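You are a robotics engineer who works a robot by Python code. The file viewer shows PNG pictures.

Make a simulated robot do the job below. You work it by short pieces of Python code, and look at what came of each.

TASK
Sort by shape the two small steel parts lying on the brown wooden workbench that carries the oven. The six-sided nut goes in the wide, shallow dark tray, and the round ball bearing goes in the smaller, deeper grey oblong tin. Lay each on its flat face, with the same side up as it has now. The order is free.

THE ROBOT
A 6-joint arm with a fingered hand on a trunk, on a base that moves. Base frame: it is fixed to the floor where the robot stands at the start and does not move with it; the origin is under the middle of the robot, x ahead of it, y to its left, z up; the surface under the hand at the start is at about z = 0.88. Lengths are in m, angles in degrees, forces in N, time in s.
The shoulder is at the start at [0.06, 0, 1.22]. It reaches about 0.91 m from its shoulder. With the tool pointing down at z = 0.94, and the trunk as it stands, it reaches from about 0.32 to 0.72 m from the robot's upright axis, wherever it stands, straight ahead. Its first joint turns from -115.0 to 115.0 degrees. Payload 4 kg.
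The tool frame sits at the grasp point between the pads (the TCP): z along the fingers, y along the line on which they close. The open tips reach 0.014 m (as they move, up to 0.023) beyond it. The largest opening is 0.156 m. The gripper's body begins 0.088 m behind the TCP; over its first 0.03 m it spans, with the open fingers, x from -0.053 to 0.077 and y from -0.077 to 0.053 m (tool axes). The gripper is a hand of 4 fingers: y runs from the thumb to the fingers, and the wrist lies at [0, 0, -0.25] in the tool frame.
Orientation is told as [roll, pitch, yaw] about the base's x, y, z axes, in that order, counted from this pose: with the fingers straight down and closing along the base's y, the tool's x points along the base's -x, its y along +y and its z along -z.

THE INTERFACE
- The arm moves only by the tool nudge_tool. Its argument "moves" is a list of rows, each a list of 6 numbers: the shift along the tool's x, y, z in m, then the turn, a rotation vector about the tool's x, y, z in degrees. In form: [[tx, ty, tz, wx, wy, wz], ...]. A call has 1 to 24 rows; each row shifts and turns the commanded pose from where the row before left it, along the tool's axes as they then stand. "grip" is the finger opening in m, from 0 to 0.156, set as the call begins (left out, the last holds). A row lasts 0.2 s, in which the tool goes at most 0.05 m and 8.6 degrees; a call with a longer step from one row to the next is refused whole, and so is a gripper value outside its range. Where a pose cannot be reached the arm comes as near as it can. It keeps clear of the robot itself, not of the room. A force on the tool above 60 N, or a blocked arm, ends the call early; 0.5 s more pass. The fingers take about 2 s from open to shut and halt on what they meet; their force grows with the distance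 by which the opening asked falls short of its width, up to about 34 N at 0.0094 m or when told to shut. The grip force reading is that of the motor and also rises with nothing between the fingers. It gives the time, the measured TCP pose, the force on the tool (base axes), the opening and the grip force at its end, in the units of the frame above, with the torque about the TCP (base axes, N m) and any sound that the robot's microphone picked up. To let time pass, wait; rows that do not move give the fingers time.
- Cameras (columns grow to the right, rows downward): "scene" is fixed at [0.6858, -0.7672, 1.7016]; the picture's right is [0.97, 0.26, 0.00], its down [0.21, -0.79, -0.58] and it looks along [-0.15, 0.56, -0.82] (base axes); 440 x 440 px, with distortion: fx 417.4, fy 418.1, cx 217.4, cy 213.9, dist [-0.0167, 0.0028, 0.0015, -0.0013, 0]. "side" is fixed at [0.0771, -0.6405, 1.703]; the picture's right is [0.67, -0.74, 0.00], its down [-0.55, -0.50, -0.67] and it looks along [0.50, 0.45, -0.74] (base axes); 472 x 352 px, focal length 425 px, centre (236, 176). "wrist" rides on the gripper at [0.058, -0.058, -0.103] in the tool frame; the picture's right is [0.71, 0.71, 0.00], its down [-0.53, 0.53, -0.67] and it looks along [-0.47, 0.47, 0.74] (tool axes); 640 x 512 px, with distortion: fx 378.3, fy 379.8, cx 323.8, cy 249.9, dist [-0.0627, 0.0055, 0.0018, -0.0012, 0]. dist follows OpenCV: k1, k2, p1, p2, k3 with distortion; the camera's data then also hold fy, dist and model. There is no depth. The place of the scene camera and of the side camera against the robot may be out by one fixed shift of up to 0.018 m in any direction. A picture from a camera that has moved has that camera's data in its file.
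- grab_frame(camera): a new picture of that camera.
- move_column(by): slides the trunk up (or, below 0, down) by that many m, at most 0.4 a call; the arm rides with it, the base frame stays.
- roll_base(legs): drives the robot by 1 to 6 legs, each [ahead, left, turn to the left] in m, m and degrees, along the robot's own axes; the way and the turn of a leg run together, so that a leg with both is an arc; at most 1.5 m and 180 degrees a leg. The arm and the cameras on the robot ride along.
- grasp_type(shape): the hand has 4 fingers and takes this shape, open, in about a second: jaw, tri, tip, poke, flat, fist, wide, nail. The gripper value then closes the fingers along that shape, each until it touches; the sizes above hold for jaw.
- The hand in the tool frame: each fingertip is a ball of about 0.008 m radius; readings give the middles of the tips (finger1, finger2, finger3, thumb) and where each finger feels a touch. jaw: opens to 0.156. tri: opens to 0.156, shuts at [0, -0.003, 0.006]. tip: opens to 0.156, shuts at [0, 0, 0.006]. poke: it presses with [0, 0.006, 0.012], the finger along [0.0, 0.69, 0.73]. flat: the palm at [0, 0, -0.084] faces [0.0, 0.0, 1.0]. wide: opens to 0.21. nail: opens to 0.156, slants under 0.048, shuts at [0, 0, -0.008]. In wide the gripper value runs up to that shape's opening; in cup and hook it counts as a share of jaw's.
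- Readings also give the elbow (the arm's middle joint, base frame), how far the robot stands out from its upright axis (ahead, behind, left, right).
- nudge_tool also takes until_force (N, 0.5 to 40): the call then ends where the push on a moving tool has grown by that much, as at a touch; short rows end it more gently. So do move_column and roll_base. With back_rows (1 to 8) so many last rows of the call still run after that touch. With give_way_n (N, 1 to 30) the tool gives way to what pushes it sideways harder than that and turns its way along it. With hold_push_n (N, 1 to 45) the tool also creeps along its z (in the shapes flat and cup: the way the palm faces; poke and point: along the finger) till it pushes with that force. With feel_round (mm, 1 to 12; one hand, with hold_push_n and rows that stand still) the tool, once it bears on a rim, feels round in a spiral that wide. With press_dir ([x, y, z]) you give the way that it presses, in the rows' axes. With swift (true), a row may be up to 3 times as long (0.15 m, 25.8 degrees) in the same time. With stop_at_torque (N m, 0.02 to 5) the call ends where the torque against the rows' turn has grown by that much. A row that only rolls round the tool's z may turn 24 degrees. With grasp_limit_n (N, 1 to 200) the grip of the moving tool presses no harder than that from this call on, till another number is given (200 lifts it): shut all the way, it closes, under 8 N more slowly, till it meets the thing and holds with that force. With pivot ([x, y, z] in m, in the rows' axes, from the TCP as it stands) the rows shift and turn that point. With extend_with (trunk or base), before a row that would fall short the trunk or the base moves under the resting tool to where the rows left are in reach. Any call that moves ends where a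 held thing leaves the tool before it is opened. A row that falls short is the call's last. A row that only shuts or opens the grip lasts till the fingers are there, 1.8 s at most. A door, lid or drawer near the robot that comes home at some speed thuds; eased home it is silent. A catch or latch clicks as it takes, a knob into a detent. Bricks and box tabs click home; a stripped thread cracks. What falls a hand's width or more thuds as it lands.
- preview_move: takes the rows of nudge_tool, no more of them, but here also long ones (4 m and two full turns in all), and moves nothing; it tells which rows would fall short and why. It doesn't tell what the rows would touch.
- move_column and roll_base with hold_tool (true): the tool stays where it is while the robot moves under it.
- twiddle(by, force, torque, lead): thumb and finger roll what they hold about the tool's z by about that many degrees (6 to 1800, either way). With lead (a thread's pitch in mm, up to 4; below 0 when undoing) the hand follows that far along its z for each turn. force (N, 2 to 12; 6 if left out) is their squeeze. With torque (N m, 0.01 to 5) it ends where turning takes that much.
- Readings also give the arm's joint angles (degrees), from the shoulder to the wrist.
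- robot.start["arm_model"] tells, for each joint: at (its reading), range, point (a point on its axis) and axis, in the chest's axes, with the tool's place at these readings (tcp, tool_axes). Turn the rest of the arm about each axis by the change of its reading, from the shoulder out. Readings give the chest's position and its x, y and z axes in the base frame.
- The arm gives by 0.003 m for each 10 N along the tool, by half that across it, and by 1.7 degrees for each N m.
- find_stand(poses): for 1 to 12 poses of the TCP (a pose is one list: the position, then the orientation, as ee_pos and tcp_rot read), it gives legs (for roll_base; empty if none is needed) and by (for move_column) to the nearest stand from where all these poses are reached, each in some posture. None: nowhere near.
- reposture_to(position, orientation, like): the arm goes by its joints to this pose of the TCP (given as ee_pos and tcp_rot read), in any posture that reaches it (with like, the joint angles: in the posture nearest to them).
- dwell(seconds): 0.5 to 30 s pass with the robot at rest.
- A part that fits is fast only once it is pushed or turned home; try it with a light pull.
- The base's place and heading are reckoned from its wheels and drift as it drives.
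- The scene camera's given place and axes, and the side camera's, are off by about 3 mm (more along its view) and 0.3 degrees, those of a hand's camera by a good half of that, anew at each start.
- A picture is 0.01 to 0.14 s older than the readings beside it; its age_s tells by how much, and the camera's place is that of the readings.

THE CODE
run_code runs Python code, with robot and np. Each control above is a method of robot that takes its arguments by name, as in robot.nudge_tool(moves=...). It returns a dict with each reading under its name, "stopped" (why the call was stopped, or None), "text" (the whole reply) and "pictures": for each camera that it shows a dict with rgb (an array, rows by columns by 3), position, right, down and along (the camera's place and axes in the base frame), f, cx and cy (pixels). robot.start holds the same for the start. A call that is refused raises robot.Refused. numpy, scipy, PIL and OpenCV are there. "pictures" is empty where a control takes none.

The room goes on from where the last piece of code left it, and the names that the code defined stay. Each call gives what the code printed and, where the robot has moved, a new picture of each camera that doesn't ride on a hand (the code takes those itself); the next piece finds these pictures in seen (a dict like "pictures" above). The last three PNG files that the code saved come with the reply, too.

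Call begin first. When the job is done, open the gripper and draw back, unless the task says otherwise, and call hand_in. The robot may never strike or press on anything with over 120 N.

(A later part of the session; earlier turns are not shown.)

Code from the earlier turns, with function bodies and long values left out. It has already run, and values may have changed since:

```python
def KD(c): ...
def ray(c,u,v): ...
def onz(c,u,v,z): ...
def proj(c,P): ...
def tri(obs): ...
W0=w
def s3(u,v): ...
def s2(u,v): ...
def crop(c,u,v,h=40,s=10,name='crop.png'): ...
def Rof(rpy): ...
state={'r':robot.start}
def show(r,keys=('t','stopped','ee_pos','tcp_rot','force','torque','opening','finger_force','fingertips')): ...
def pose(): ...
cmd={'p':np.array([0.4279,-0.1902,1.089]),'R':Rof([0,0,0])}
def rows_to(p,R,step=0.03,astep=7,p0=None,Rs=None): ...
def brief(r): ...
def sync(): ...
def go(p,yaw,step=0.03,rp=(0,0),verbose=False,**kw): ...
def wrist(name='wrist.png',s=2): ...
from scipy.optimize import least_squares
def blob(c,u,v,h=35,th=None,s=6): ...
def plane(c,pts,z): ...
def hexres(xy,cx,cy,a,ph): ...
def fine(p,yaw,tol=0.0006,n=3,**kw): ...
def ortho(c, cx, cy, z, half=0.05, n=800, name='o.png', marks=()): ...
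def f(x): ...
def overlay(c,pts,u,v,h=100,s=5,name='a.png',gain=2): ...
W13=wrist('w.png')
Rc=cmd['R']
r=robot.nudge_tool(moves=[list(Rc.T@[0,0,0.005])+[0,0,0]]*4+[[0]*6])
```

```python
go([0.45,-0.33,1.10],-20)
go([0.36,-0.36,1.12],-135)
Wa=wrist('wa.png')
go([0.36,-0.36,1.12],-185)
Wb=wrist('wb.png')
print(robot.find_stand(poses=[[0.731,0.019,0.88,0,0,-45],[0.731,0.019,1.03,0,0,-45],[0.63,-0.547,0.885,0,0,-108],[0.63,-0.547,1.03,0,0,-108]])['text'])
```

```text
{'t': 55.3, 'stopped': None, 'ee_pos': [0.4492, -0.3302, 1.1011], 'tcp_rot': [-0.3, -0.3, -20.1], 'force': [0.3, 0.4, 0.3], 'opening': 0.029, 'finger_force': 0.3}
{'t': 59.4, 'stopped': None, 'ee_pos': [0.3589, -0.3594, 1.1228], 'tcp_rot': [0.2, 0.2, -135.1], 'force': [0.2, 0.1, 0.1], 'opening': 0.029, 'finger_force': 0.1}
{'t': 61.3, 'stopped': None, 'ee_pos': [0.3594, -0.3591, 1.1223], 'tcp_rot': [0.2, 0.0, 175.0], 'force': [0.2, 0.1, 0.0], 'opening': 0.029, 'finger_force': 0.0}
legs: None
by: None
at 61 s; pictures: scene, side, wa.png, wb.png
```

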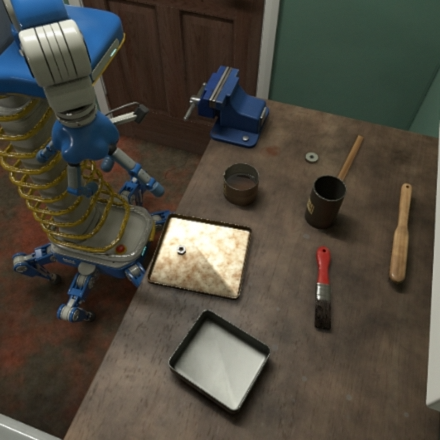

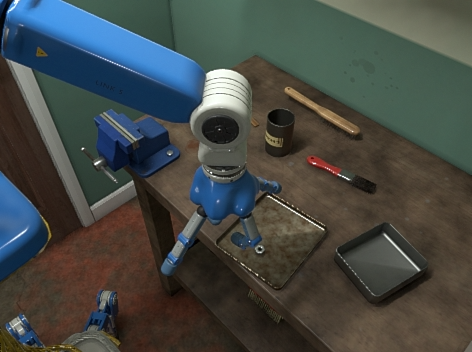

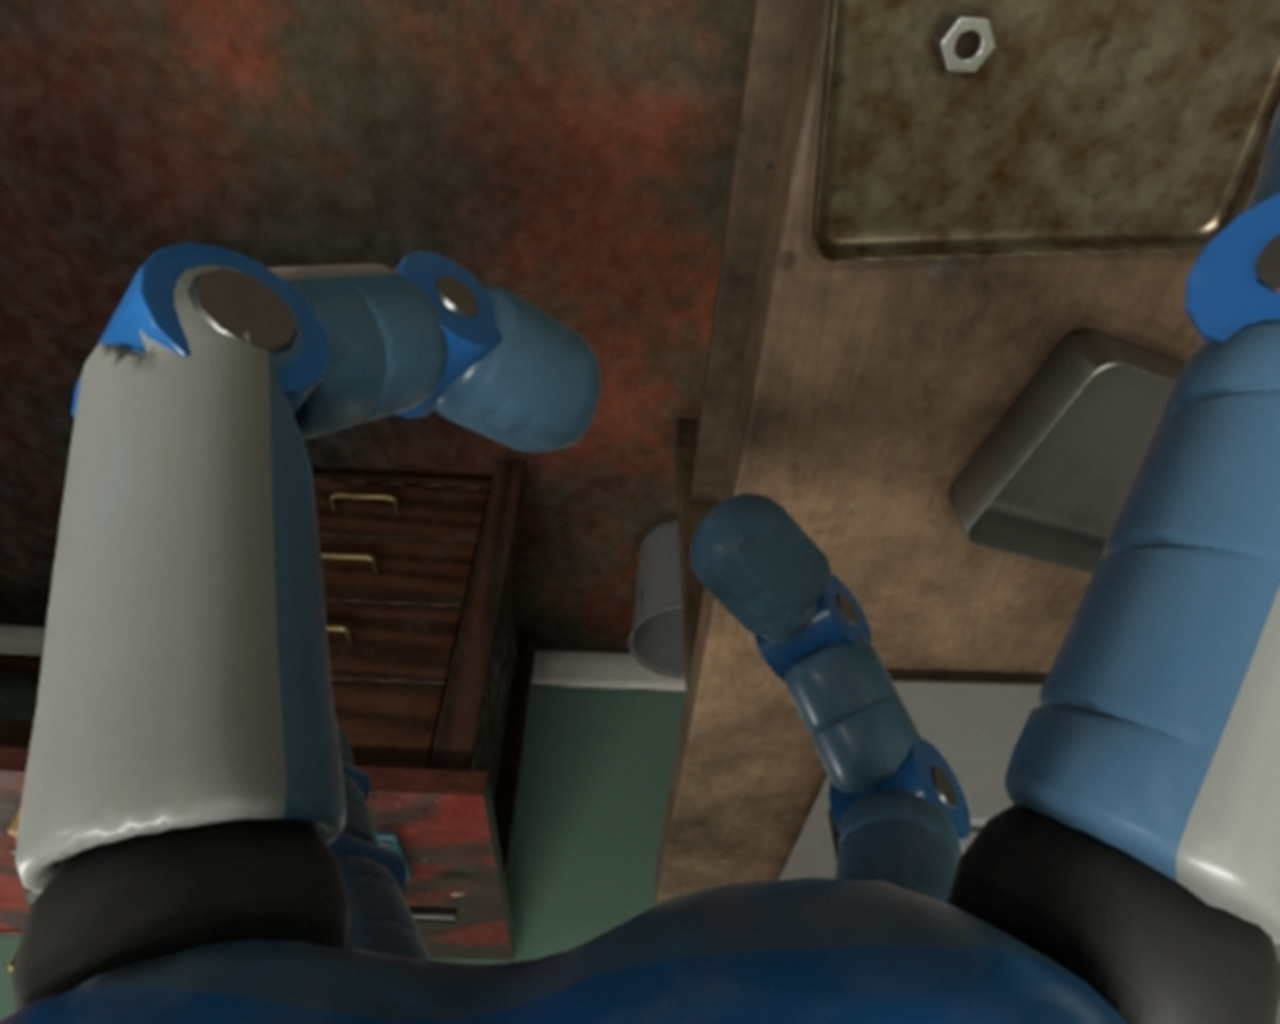

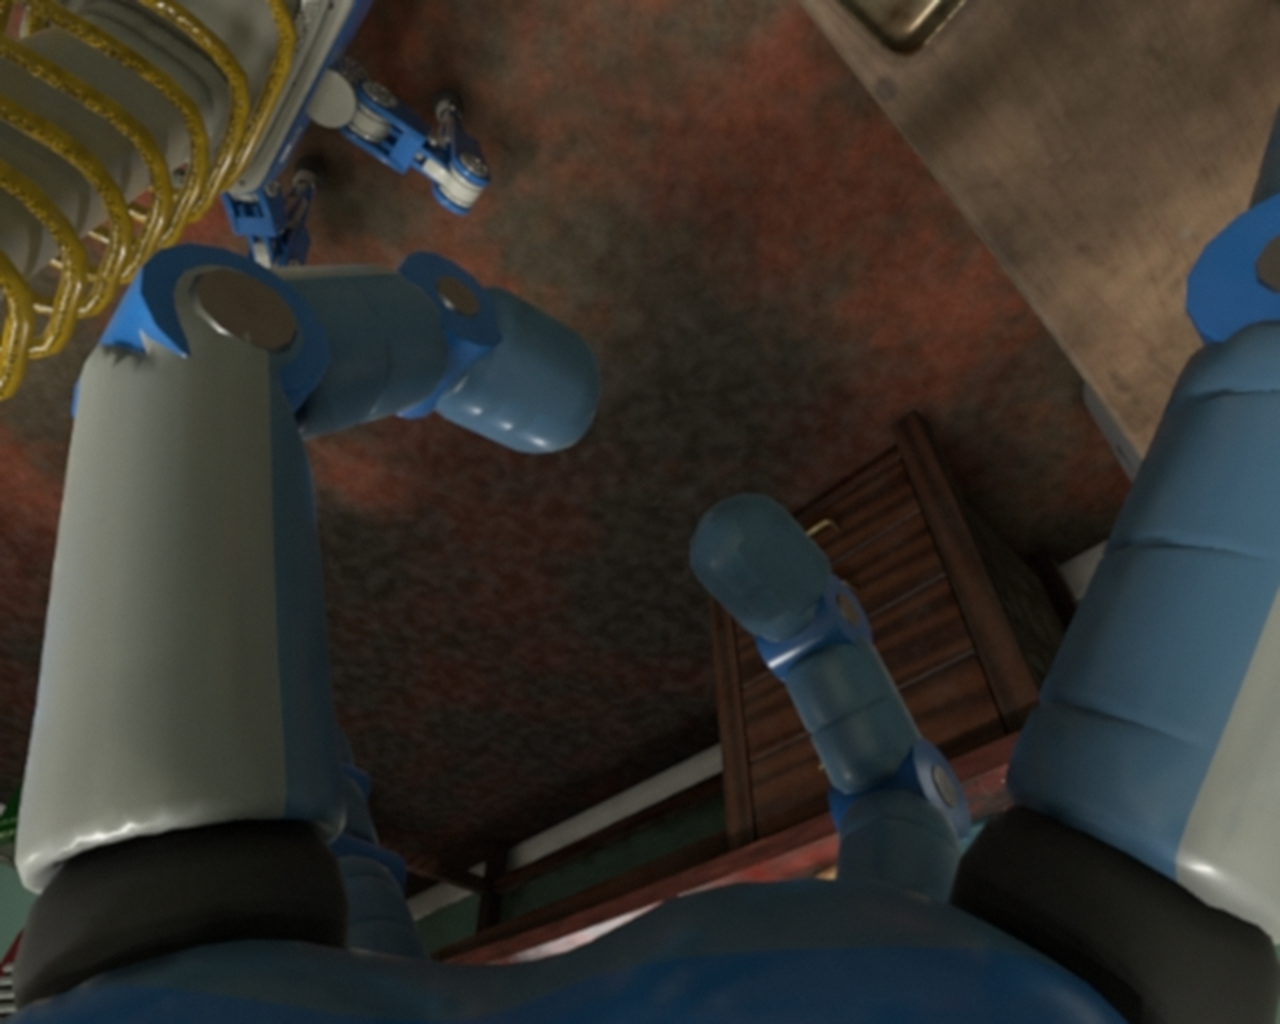

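```python
go([0.45,-0.25,1.11],-45)
r=robot.roll_base(legs=[[0.05,0,0]]);show(r);sync()
go([0.62,-0.02,1.08],-45)
B1=wrist('b1.png')
# where the nail's joints stand (side faces ~0.011 off the finger's plane)
cam={'position':np.array([0.058,-0.058,-0.103]),'right':np.array([.7071,.7071,0]),'down':np.array([-.527,.527,-.667]),'along':np.array([-.472,.472,.745]),'f':378.3,'fy':379.8,'cx':323.8,'cy':249.9,'dist':W0['dist']}
for n,uv in [('pip',(243,307)),('dip',(460,300))]:
    o,d=ray(cam,*s2(*uv));print(n,o+d*(0.011-o[0])/d[0])
r=robot.grasp_type(shape='jaw');brief(r)
r=robot.nudge_tool(moves=[[0]*6]*3,grip=0.042);show(r)
B2=wrist('b2.png')
```

```text
{'t': 66.0, 'stopped': None, 'ee_pos': [0.4472, -0.2505, 1.111], 'tcp_rot': [0.1, -0.2, -44.8], 'force': [1.3, -0.1, -0.6], 'opening': 0.029, 'finger_force': 0.1}
t: 68.0
ee_pos: [0.4976, -0.2503, 1.1115]
tcp_rot: [0.2, -0.3, -44.9]
force: [0.5, 0.2, 0.8]
torque: [0.03, -0.06, -0.03]
opening: 0.029
finger_force: 0.1
shape: nail
fingertips: [[0.1144, -0.0009, -0.0111], [-0.0003, 0.0225, -0.0067], [-0.1143, 0.0001, -0.0112], [0.0002, -0.0226, -0.0062]]
joint angles: [32.8, 19.4, 0.0, 99.6, 0.1, 60.8, -77.8]
elbow: [0.2257, -0.0717, 1.5015]
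trunk travel left (down, up): [-0.774, 0.216]
robot x, y, heading: [0.0511, 0.0004, 0.3]
stands out: [0.542, 0.317, 0.373, 0.372]
chest position: [0.049, -0.0008, 1.2192]
chest axes: [[1.0, 0.0011, 0.0014], [-0.0011, 1.0, 0.0008], [-0.0014, -0.0008, 1.0]]
{'t': 70.9, 'stopped': None, 'ee_pos': [0.622, -0.0166, 1.0794], 'tcp_rot': [0.1, -0.2, -44.9], 'force': [-0.6, -0.1, 0.1], 'opening': 0.029, 'finger_force': 0.1}
pip [ 0.011      -0.0614032  -0.04311773]
dip [ 0.011      -0.04373267 -0.01779558]
{'t': 71.8, 'stopped': None, 'ee_pos': [0.6211, -0.0167, 1.08], 'tcp_rot': [-0.3, 0.1, -44.9], 'force': [0.6, 0.8, 0.0], 'opening': 0.1509, 'finger_force': 0.1}
t: 74.4
ee_pos: [0.6212, -0.0167, 1.0799]
tcp_rot: [-0.3, 0.1, -44.9]
force: [0.0, 0.0, -0.1]
mean force: [0.18, 0.0, 0.07]
torque: [0.02, -0.01, 0.01]
opening: 0.0418
finger_force: 0.0
shape: jaw
fingertips: [[0.0284, 0.0002, 0.0057], [-0.0003, 0.0289, 0.0057], [-0.0291, 0.0001, 0.0059], [-0.0002, -0.0288, 0.007]]
joint angles: [1.9, 30.5, 0.0, 88.3, -0.2, 61.4, -46.9]
elbow: [0.2997, -0.0045, 1.4656]
joints allow a turn about the tool's z of: [220.0, -120.0]
trunk travel left (down, up): [-0.774, 0.216]
robot x, y, heading: [0.0508, 0.0003, 0.3]
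stands out: [0.627, 0.317, 0.373, 0.372]
chest position: [0.0499, -0.0006, 1.2188]
chest axes: [[1.0, 0.0011, 0.0], [-0.0011, 1.0, 0.0], [0.0, 0.0, 1.0]]
at 74 s; pictures: scene, side, b1.png, b2.png
```

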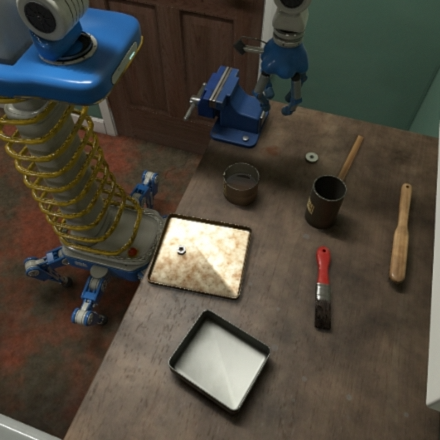

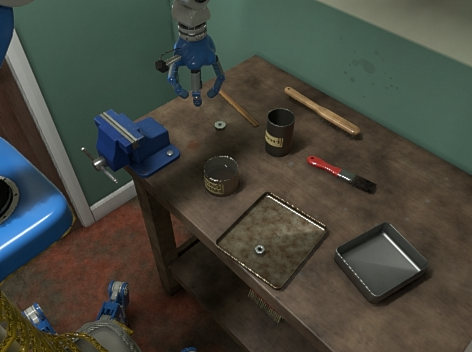

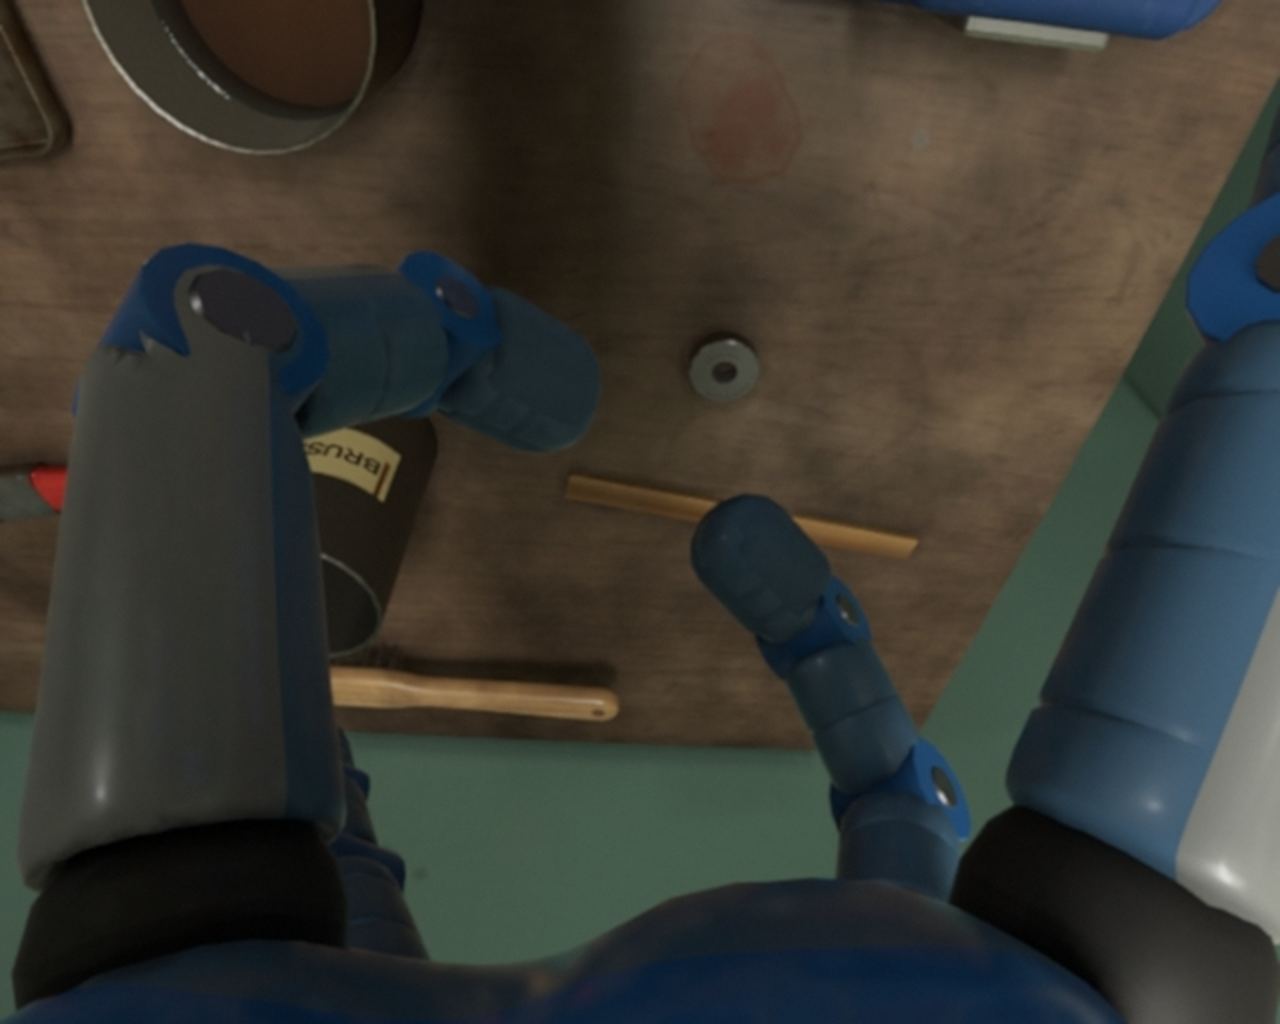

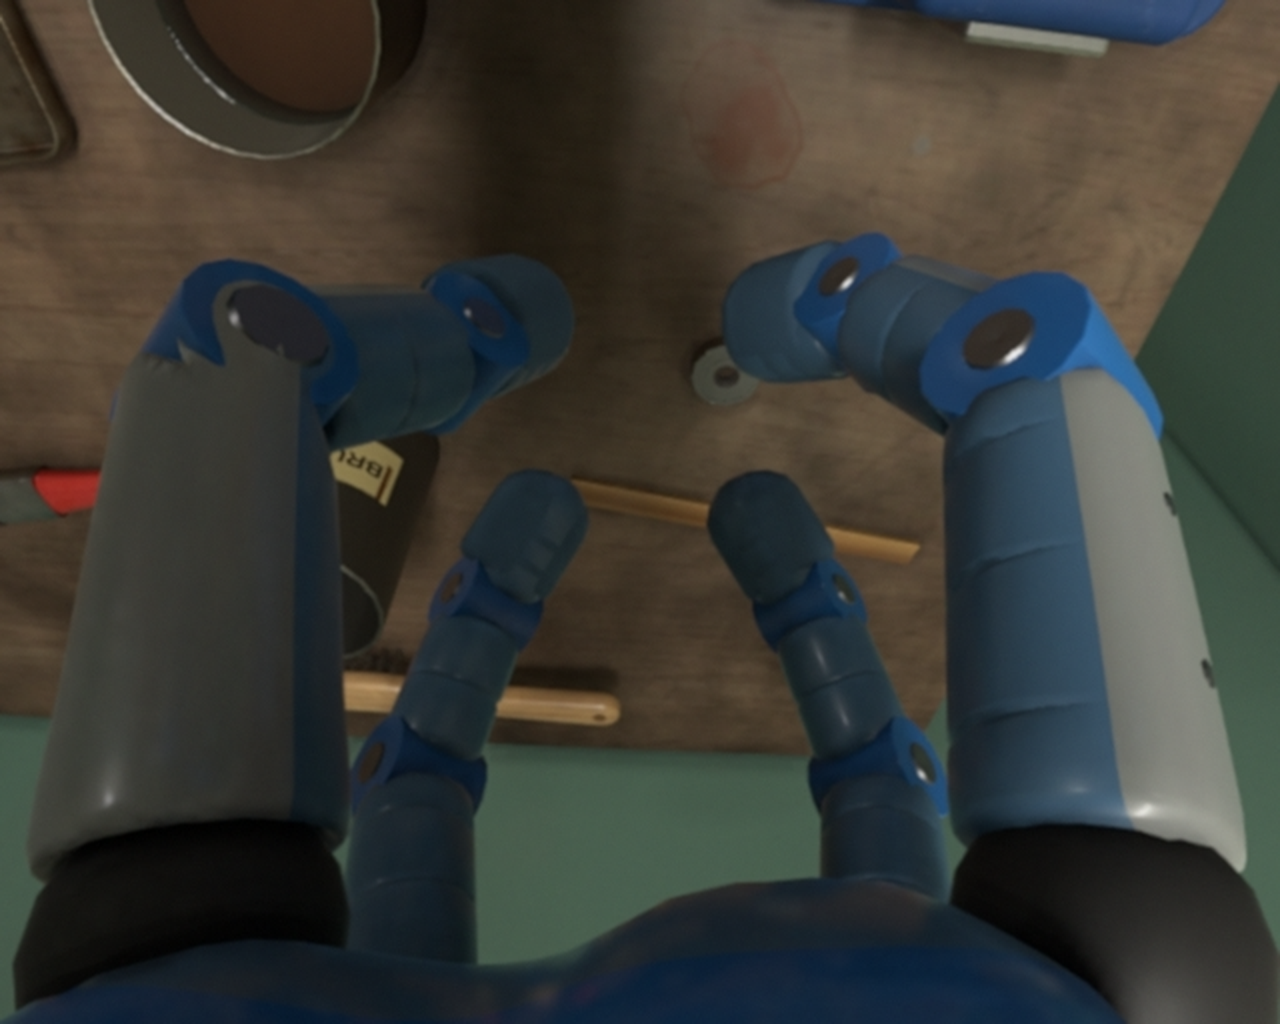

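```python
def circ(c,P,z,h=35,th=None):
    u,v=proj(c,[*P[:2],z])[0]
    p=blob(c,u,v,h=h,th=th)[::4];xy=plane(c,p,z)
    s=least_squares(lambda x:np.linalg.norm(xy-x[:2],axis=1)-x[2],[*xy.mean(0),0.014],loss='soft_l1',f_scale=0.0003)
    return s.x,np.std(s.fun)
P=onz(B1,*s2(724,371),0.889);print(P)
go([P[0],P[1],1.02],-45)
B3=wrist(None)
go([P[0],P[1],0.94],-45,step=0.02)
B4=wrist('b4.png')
for c,n in((B3,'a.png'),(B4,'b.png')):
    u,v=proj(c,P)[0];print(u,v)
    overlay(c,[(P,0)],u,v,h=50,s=10,name=n,gain=1.6)
```

```text
[0.72710687 0.01900327 0.889     ]
{'t': 76.1, 'stopped': None, 'ee_pos': [0.7258, 0.0191, 1.018], 'tcp_rot': [-0.3, 0.1, -44.9], 'force': [1.0, 0.6, 0.9], 'opening': 0.0418, 'finger_force': 0.0}
{'t': 77.8, 'stopped': None, 'ee_pos': [0.7274, 0.021, 0.9394], 'tcp_rot': [-0.3, 0.1, -44.9], 'force': [0.1, -0.9, 0.5], 'opening': 0.0418, 'finger_force': 0.0}
321.77902936844276 96.65793780050336
321.33634157997665 158.1160727936304
at 78 s; pictures: scene, side, b4.png, a.png, b.png
```

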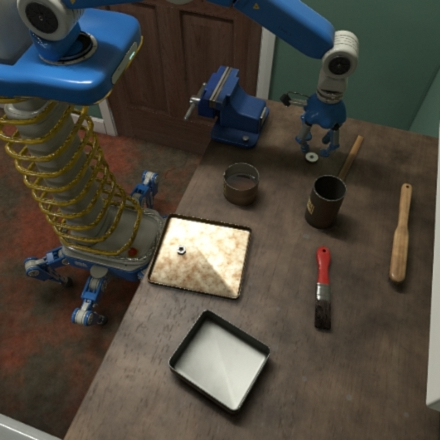

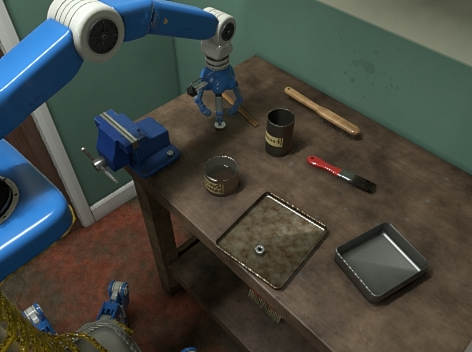

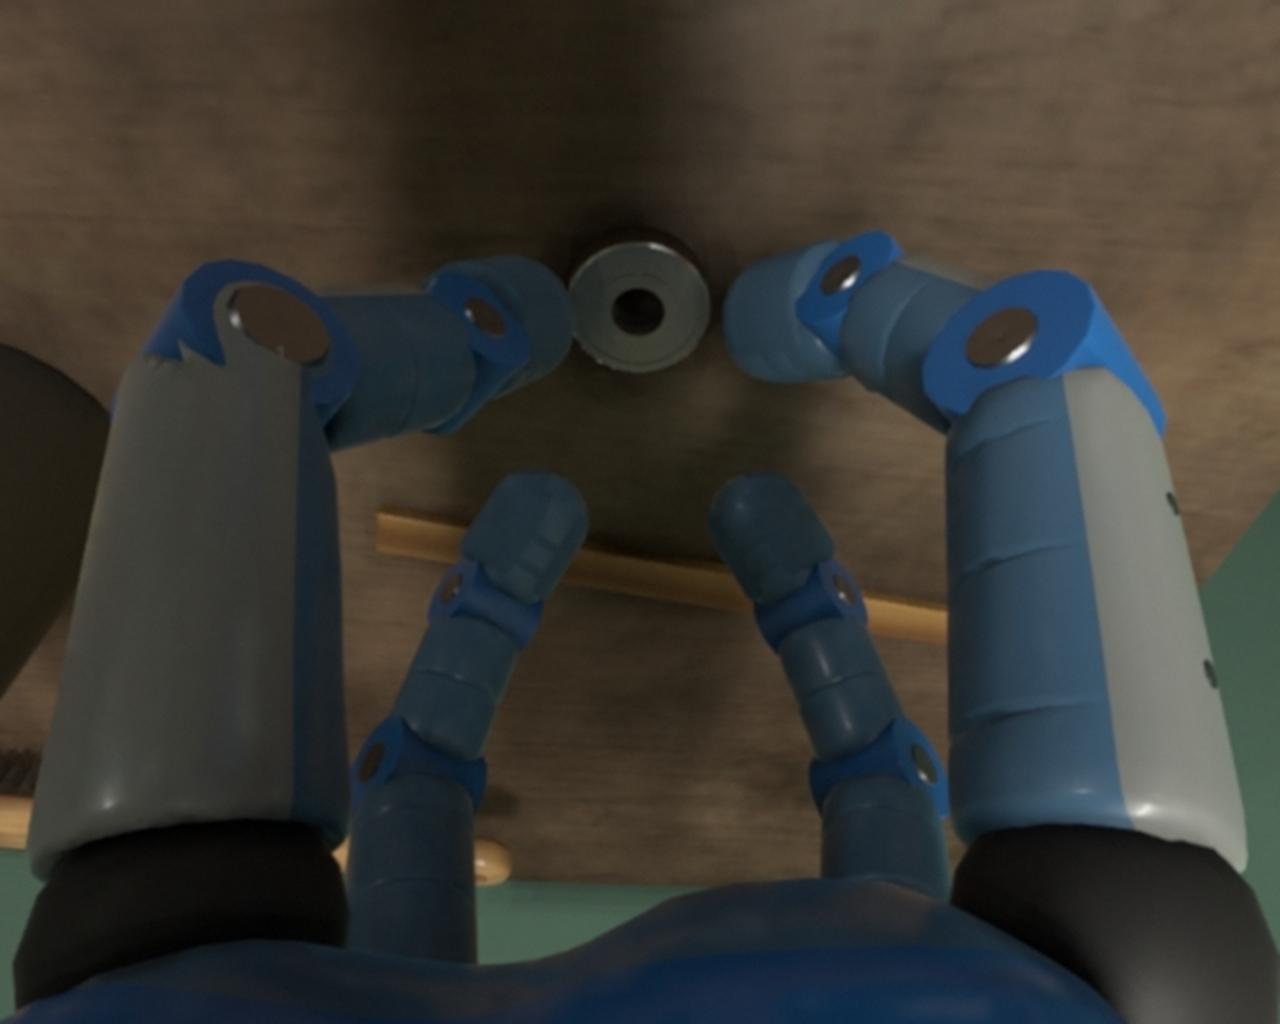

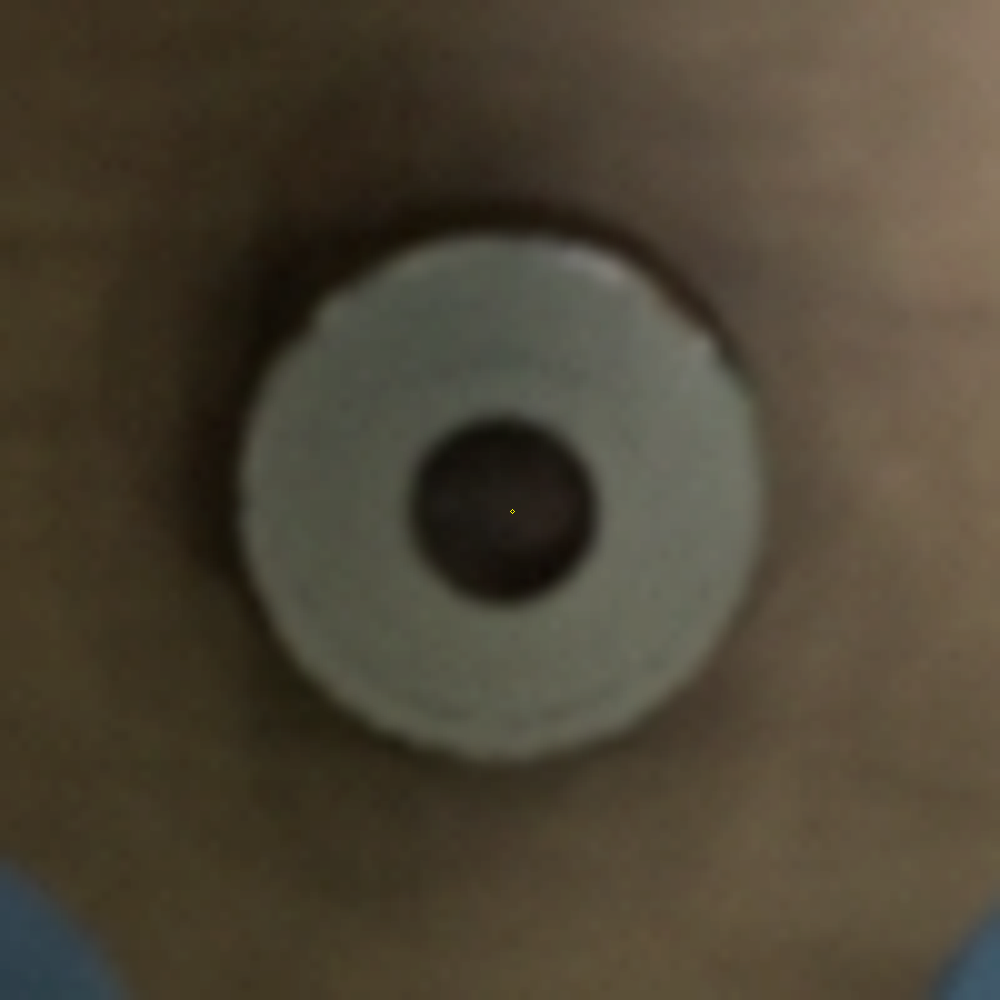

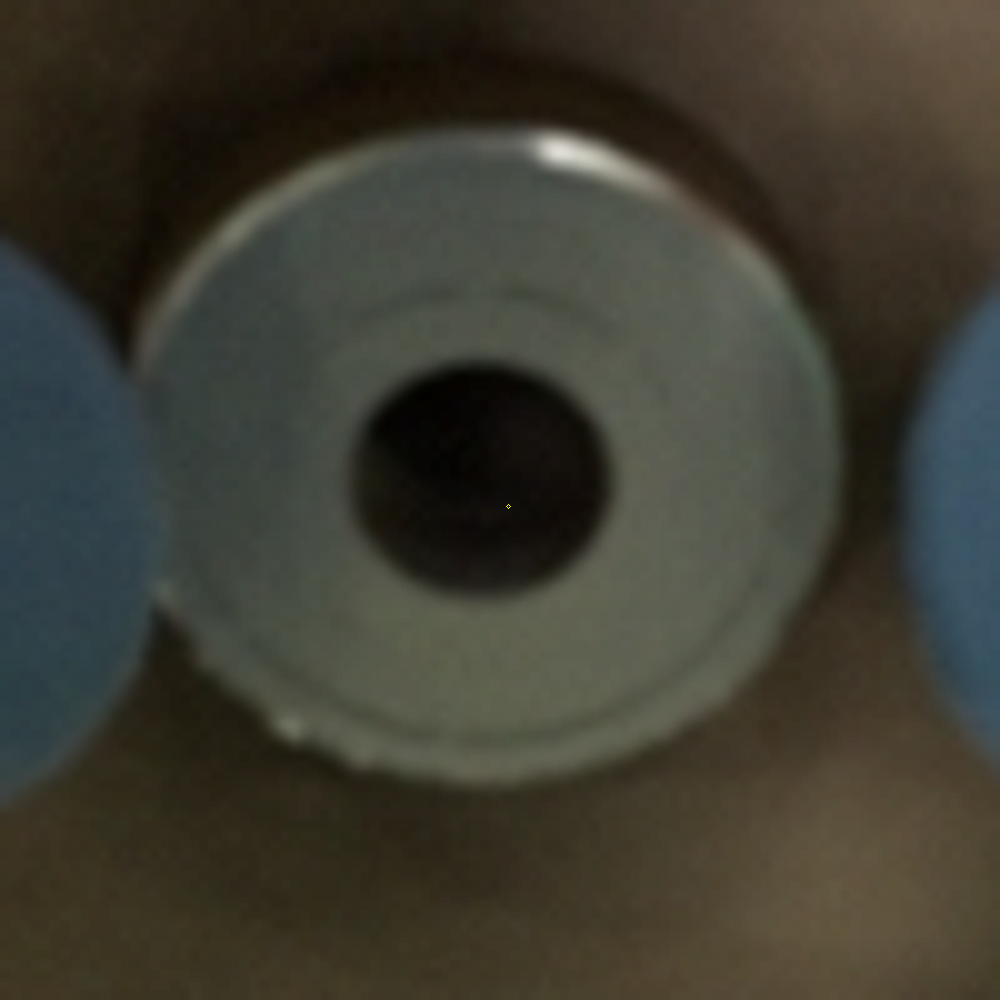

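```python
def cp(u0,v0,x,y,h=50,s=10): return (int(u0)-h+x/s-.5,int(v0)-h+y/s-.5)
a=cp(321.78,96.66,504,510);b=cp(321.34,158.1,482,480)
print(tri([(B3,*a),(B4,*b),(B1,*s2(724,372))]))
for z in (0.887,0.889):
    print(z,onz(B3,*a,z),onz(B4,*b,z))
    print('dia',np.linalg.norm(onz(B3,*cp(321.78,96.66,240,495),z)-onz(B3,*cp(321.78,96.66,765,495),z)),np.linalg.norm(onz(B4,*cp(321.34,158.1,485,128),z)-onz(B4,*cp(321.34,158.1,485,785),z)))
BRG=onz(B4,*b,0.888)
go([BRG[0],BRG[1],0.908],-45,step=0.008)
fine([BRG[0],BRG[1],0.908],-45,tol=0.0012,n=1)
B5=wrist(None)
p,R=pose();ft=np.array(state['r']['fingertips'])
overlay(B5,[(p+R@f,0.008) for f in ft]+[(BRG,0)],324,210,name='a.png')
```

```text
(array([0.72555338, 0.01835742, 0.89152926]), [array([-0.2, -0.9]), array([1.1, 2.2]), array([-0.4, -0.5])])
0.887 [0.72771396 0.01846643 0.887     ] [0.72686384 0.01778433 0.887     ]
dia 0.032500756833678736 0.032510715247543134
0.889 [0.72701079 0.01848364 0.889     ] [0.72582055 0.01781928 0.889     ]
dia 0.032225792731870956 0.03209230192389387
{'t': 79.2, 'stopped': None, 'ee_pos': [0.7272, 0.0184, 0.9057], 'tcp_rot': [-0.3, 0.1, -44.9], 'force': [0.0, 0.0, -0.3], 'opening': 0.0418, 'finger_force': 0.1}
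{'t': 80.0, 'stopped': None, 'ee_pos': [0.7276, 0.018, 0.9094], 'tcp_rot': [0.1, -0.1, -44.9], 'force': [0.4, 0.0, -0.8], 'opening': 0.0418, 'finger_force': 0.0}
at 80 s; pictures: scene, side, a.png
```

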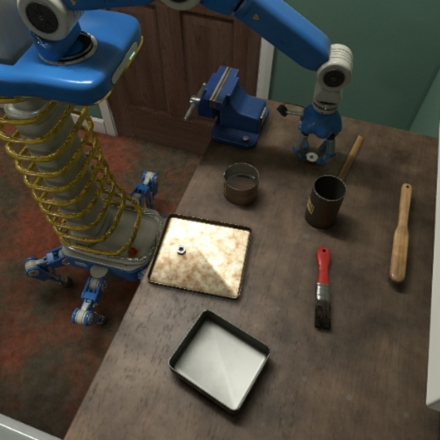

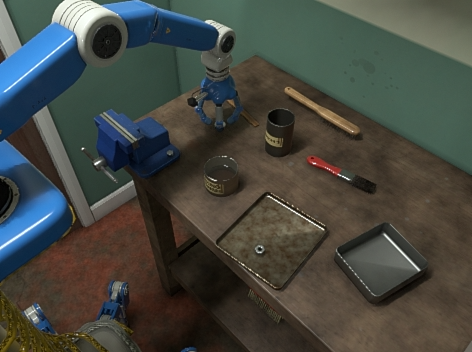

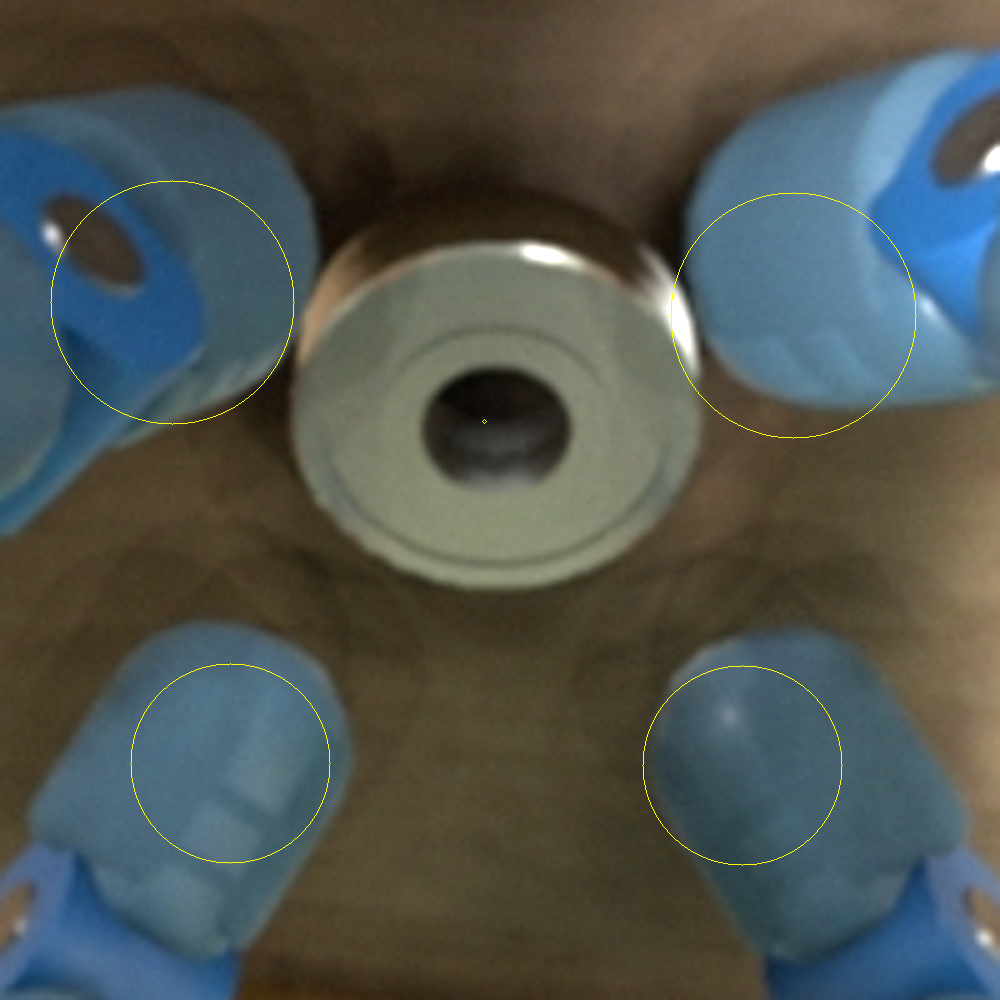

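```python
r=robot.nudge_tool(moves=[[0,0,0.003,0,0,0]]*3+[[0,0,0.001,0,0,0]]*10,until_force=2.5);show(r)
B6=wrist(None)
p,R=pose();ft=np.array(state['r']['fingertips'])
overlay(B6,[(p+R@f,0.008) for f in ft]+[(BRG,0)],324,210,name='a.png')
```

```text
t: 82.8
ee_pos: [0.7262, 0.0179, 0.8956]
tcp_rot: [0.1, -0.2, -44.9]
force: [0.2, 0.7, 0.2]
torque: [-0.02, 0.01, -0.01]
opening: 0.0422
finger_force: 0.1
shape: jaw
fingertips: [[0.0284, 0.0002, 0.0057], [-0.0003, 0.0289, 0.0057], [-0.0291, 0.0001, 0.0059], [-0.0002, -0.0288, 0.007]]
joint angles: [-1.7, 67.7, 0.0, 54.7, -0.1, 57.4, -43.4]
elbow: [0.4123, 0.0087, 1.3017]
joints allow a turn about the tool's z of: [210.0, -130.0]
trunk travel left (down, up): [-0.774, 0.216]
robot x, y, heading: [0.0508, 0.0003, 0.3]
stands out: [0.732, 0.317, 0.373, 0.372]
chest position: [0.0489, -0.0001, 1.2192]
chest axes: [[1.0, 0.0011, 0.0002], [-0.0011, 1.0, 0.0001], [-0.0002, -0.0001, 1.0]]
stopped in row 11: the force on the tool changed by as much as was asked; the commanded pose now lies on the row's line, as far along as the tool got
at 83 s; pictures: scene, side, a.png
```

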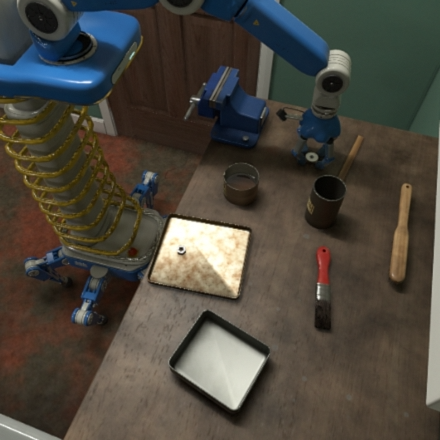

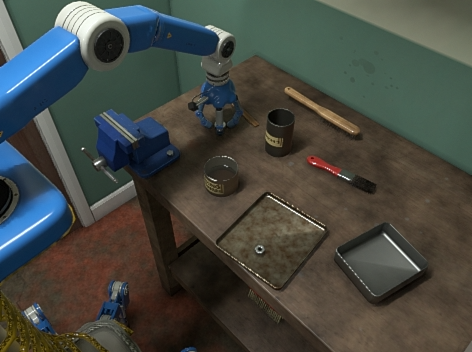

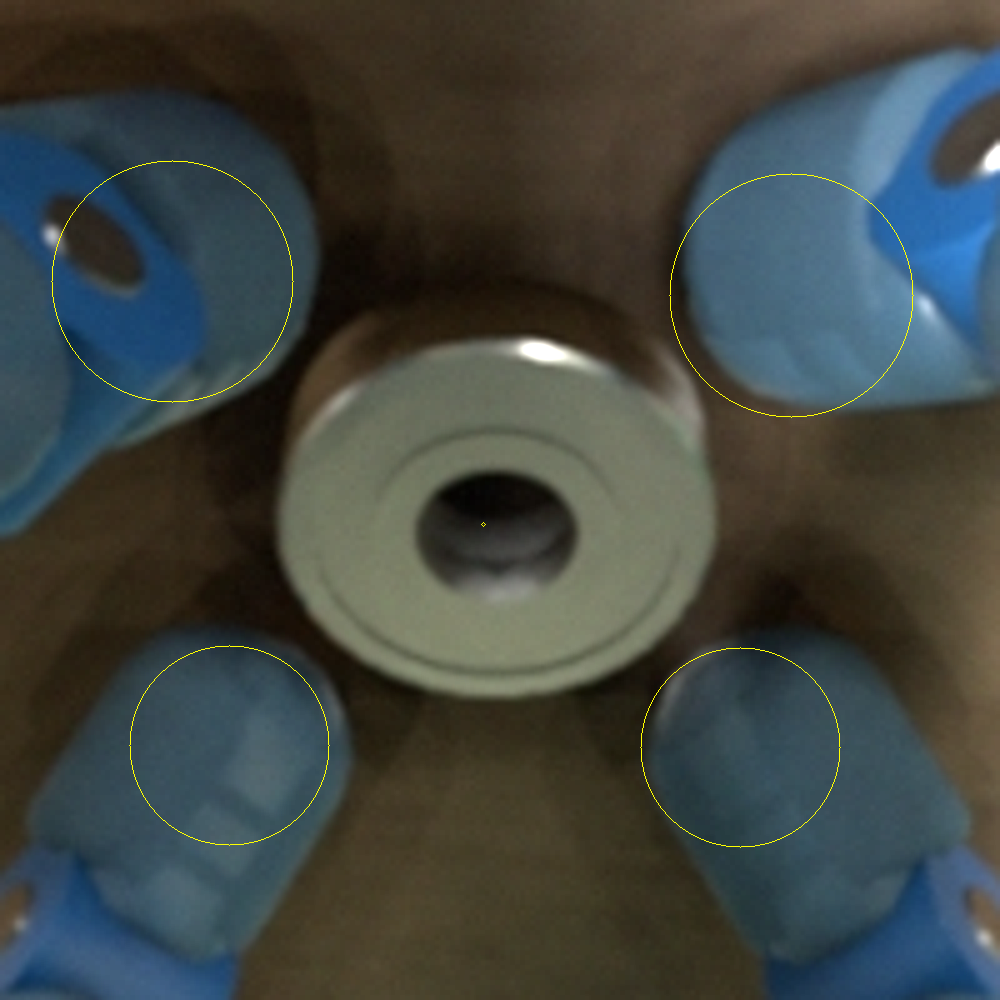

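```python
r=robot.nudge_tool(moves=[[0]*6]*4,hold_push_n=3);show(r)
r=robot.nudge_tool(moves=[[0]*6]*10,grip=0,grasp_limit_n=7,hold_push_n=3);show(r)
B7=wrist(None);overlay(B7,[],324,210,name='a.png')
r=robot.nudge_tool(moves=[[0,0,-0.004,0,0,0]]*2+[[0,0,-0.008,0,0,0]]+[[0]*6]*3);show(r)
B8=wrist(None);overlay(B8,[],324,210,name='b.png')
```

```text
t: 83.8
ee_pos: [0.7263, 0.0184, 0.8954]
tcp_rot: [0.1, -0.2, -44.9]
force: [0.7, -0.1, 2.7]
mean force: [-0.03, -0.23, 2.89]
torque: [0.02, 0.01, -0.01]
opening: 0.0422
finger_force: 0.1
shape: jaw
fingertips: [[0.0284, 0.0002, 0.0057], [-0.0003, 0.0289, 0.0057], [-0.0291, 0.0001, 0.0059], [-0.0002, -0.0288, 0.007]]
touch: [[0.0283, -0.0002, 0.0151], -, [-0.0279, 0.0003, 0.0155], [0.0025, -0.0315, 0.0154]]
joint angles: [-1.7, 67.8, 0.0, 54.6, -0.1, 57.4, -43.3]
elbow: [0.4123, 0.0087, 1.3017]
joints allow a turn about the tool's z of: [210.0, -130.0]
trunk travel left (down, up): [-0.774, 0.216]
robot x, y, heading: [0.0508, 0.0003, 0.3]
stands out: [0.732, 0.317, 0.373, 0.372]
chest position: [0.0488, -0.0001, 1.2192]
chest axes: [[1.0, 0.0011, 0.0003], [-0.0011, 1.0, 0.0], [-0.0003, 0.0, 1.0]]
t: 86.0
ee_pos: [0.7257, 0.0183, 0.8949]
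tcp_rot: [0.1, -0.2, -44.9]
force: [-0.1, -1.0, 2.3]
mean force: [-0.29, -0.39, 2.99]
torque: [0.02, 0.01, 0.04]
opening: 0.0289
finger_force: 7.6
shape: jaw
fingertips: [[0.0205, 0.0006, 0.0056], [0.0001, 0.0214, 0.0069], [-0.0224, 0.0006, 0.006], [-0.0003, -0.0208, 0.0065]]
touch: [[0.0156, 0.0004, 0.0059], [0.0001, 0.0163, 0.0059], [-0.0165, 0.0003, 0.006], [-0.0004, -0.0165, 0.0066]]
joint angles: [-1.7, 67.8, 0.0, 54.7, 0.0, 57.3, -43.3]
elbow: [0.4123, 0.0087, 1.3017]
joints allow a turn about the tool's z of: [210.0, -130.0]
trunk travel left (down, up): [-0.774, 0.216]
robot x, y, heading: [0.0508, 0.0003, 0.3]
stands out: [0.731, 0.317, 0.373, 0.372]
chest position: [0.0489, -0.0001, 1.2192]
chest axes: [[1.0, 0.0011, 0.0002], [-0.0011, 1.0, 0.0], [-0.0002, 0.0, 1.0]]
t: 87.3
ee_pos: [0.727, 0.0202, 0.9094]
tcp_rot: [0.1, -0.1, -44.9]
force: [0.5, -0.6, 0.0]
mean force: [-0.16, 0.05, -0.12]
torque: [-0.03, -0.01, -0.01]
opening: 0.0289
finger_force: 7.1
shape: jaw
fingertips: [[0.0205, 0.0006, 0.0056], [0.0001, 0.0214, 0.0069], [-0.0224, 0.0006, 0.006], [-0.0003, -0.0208, 0.0065]]
touch: [[0.0144, -0.0001, 0.006], [-0.0003, 0.0157, 0.0055], [-0.0162, -0.0004, 0.0056], [-0.0003, -0.0149, 0.0066]]
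joint angles: [-1.8, 66.0, 0.0, 55.5, 0.0, 58.3, -43.3]
elbow: [0.4074, 0.0102, 1.3093]
joints allow a turn about the tool's z of: [210.0, -130.0]
trunk travel left (down, up): [-0.774, 0.216]
robot x, y, heading: [0.0508, 0.0003, 0.3]
stands out: [0.731, 0.317, 0.373, 0.372]
chest position: [0.0492, -0.0001, 1.2192]
chest axes: [[1.0, 0.0011, -0.0001], [-0.0011, 1.0, 0.0001], [0.0001, -0.0001, 1.0]]
at 87 s; pictures: scene, side, a.png, b.png
```

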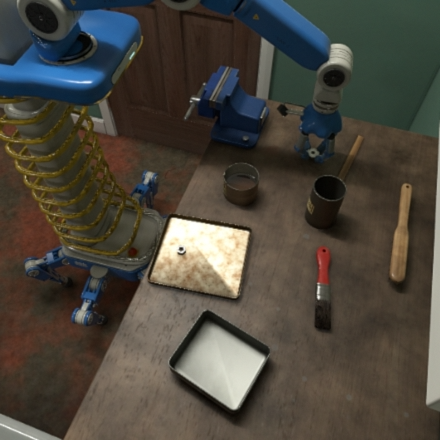

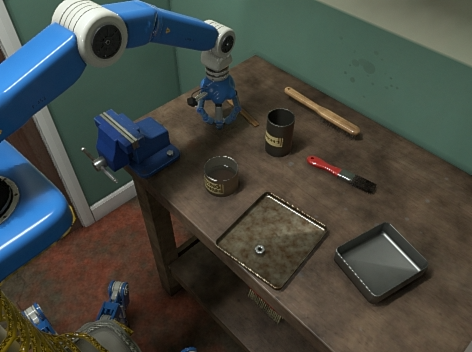

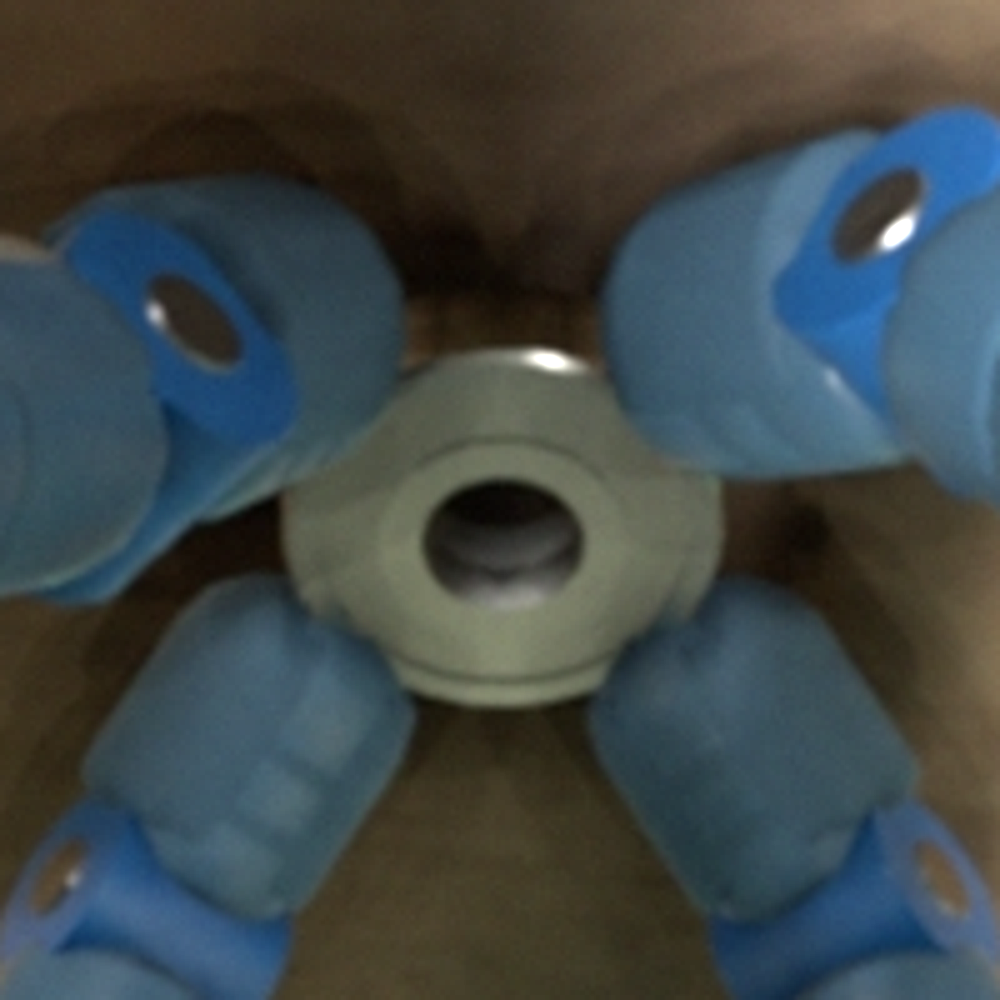

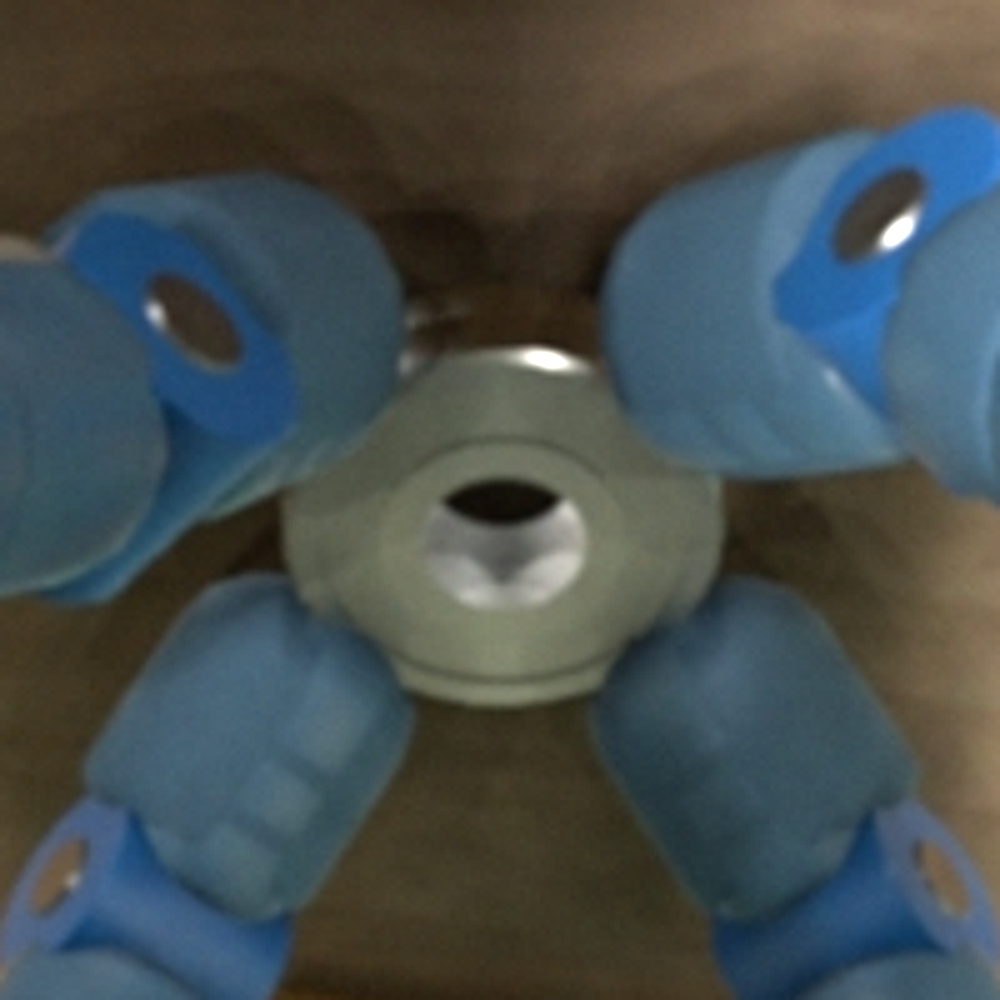

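```python
sync()
go([0.72,0.019,0.95],-45,step=0.008)
go([0.665,0.0,1.015],-45,step=0.015)
r=go([0.655,-0.22,1.015],-45,step=0.02)
if r['opening']>0.026:
    r=robot.roll_base(legs=[[-0.02,-0.29,0]]);show(r);sync()
B9=wrist('w.png')
```

```text
{'t': 88.9, 'stopped': None, 'ee_pos': [0.7193, 0.0182, 0.9493], 'tcp_rot': [0.2, -0.2, -44.9], 'force': [0.3, -0.3, 0.4], 'opening': 0.0289, 'finger_force': 6.4}
{'t': 90.5, 'stopped': None, 'ee_pos': [0.6649, -0.0015, 1.0156], 'tcp_rot': [0.1, -0.1, -45.5], 'force': [0.0, 1.1, 0.6], 'opening': 0.0266, 'finger_force': 6.7}
{'t': 93.3, 'stopped': None, 'ee_pos': [0.6531, -0.2234, 1.0159], 'tcp_rot': [0.1, 0.0, -45.3], 'force': [-0.7, 0.4, -0.1], 'opening': 0.026, 'finger_force': 6.8}
at 93 s; pictures: scene, side, w.png
```

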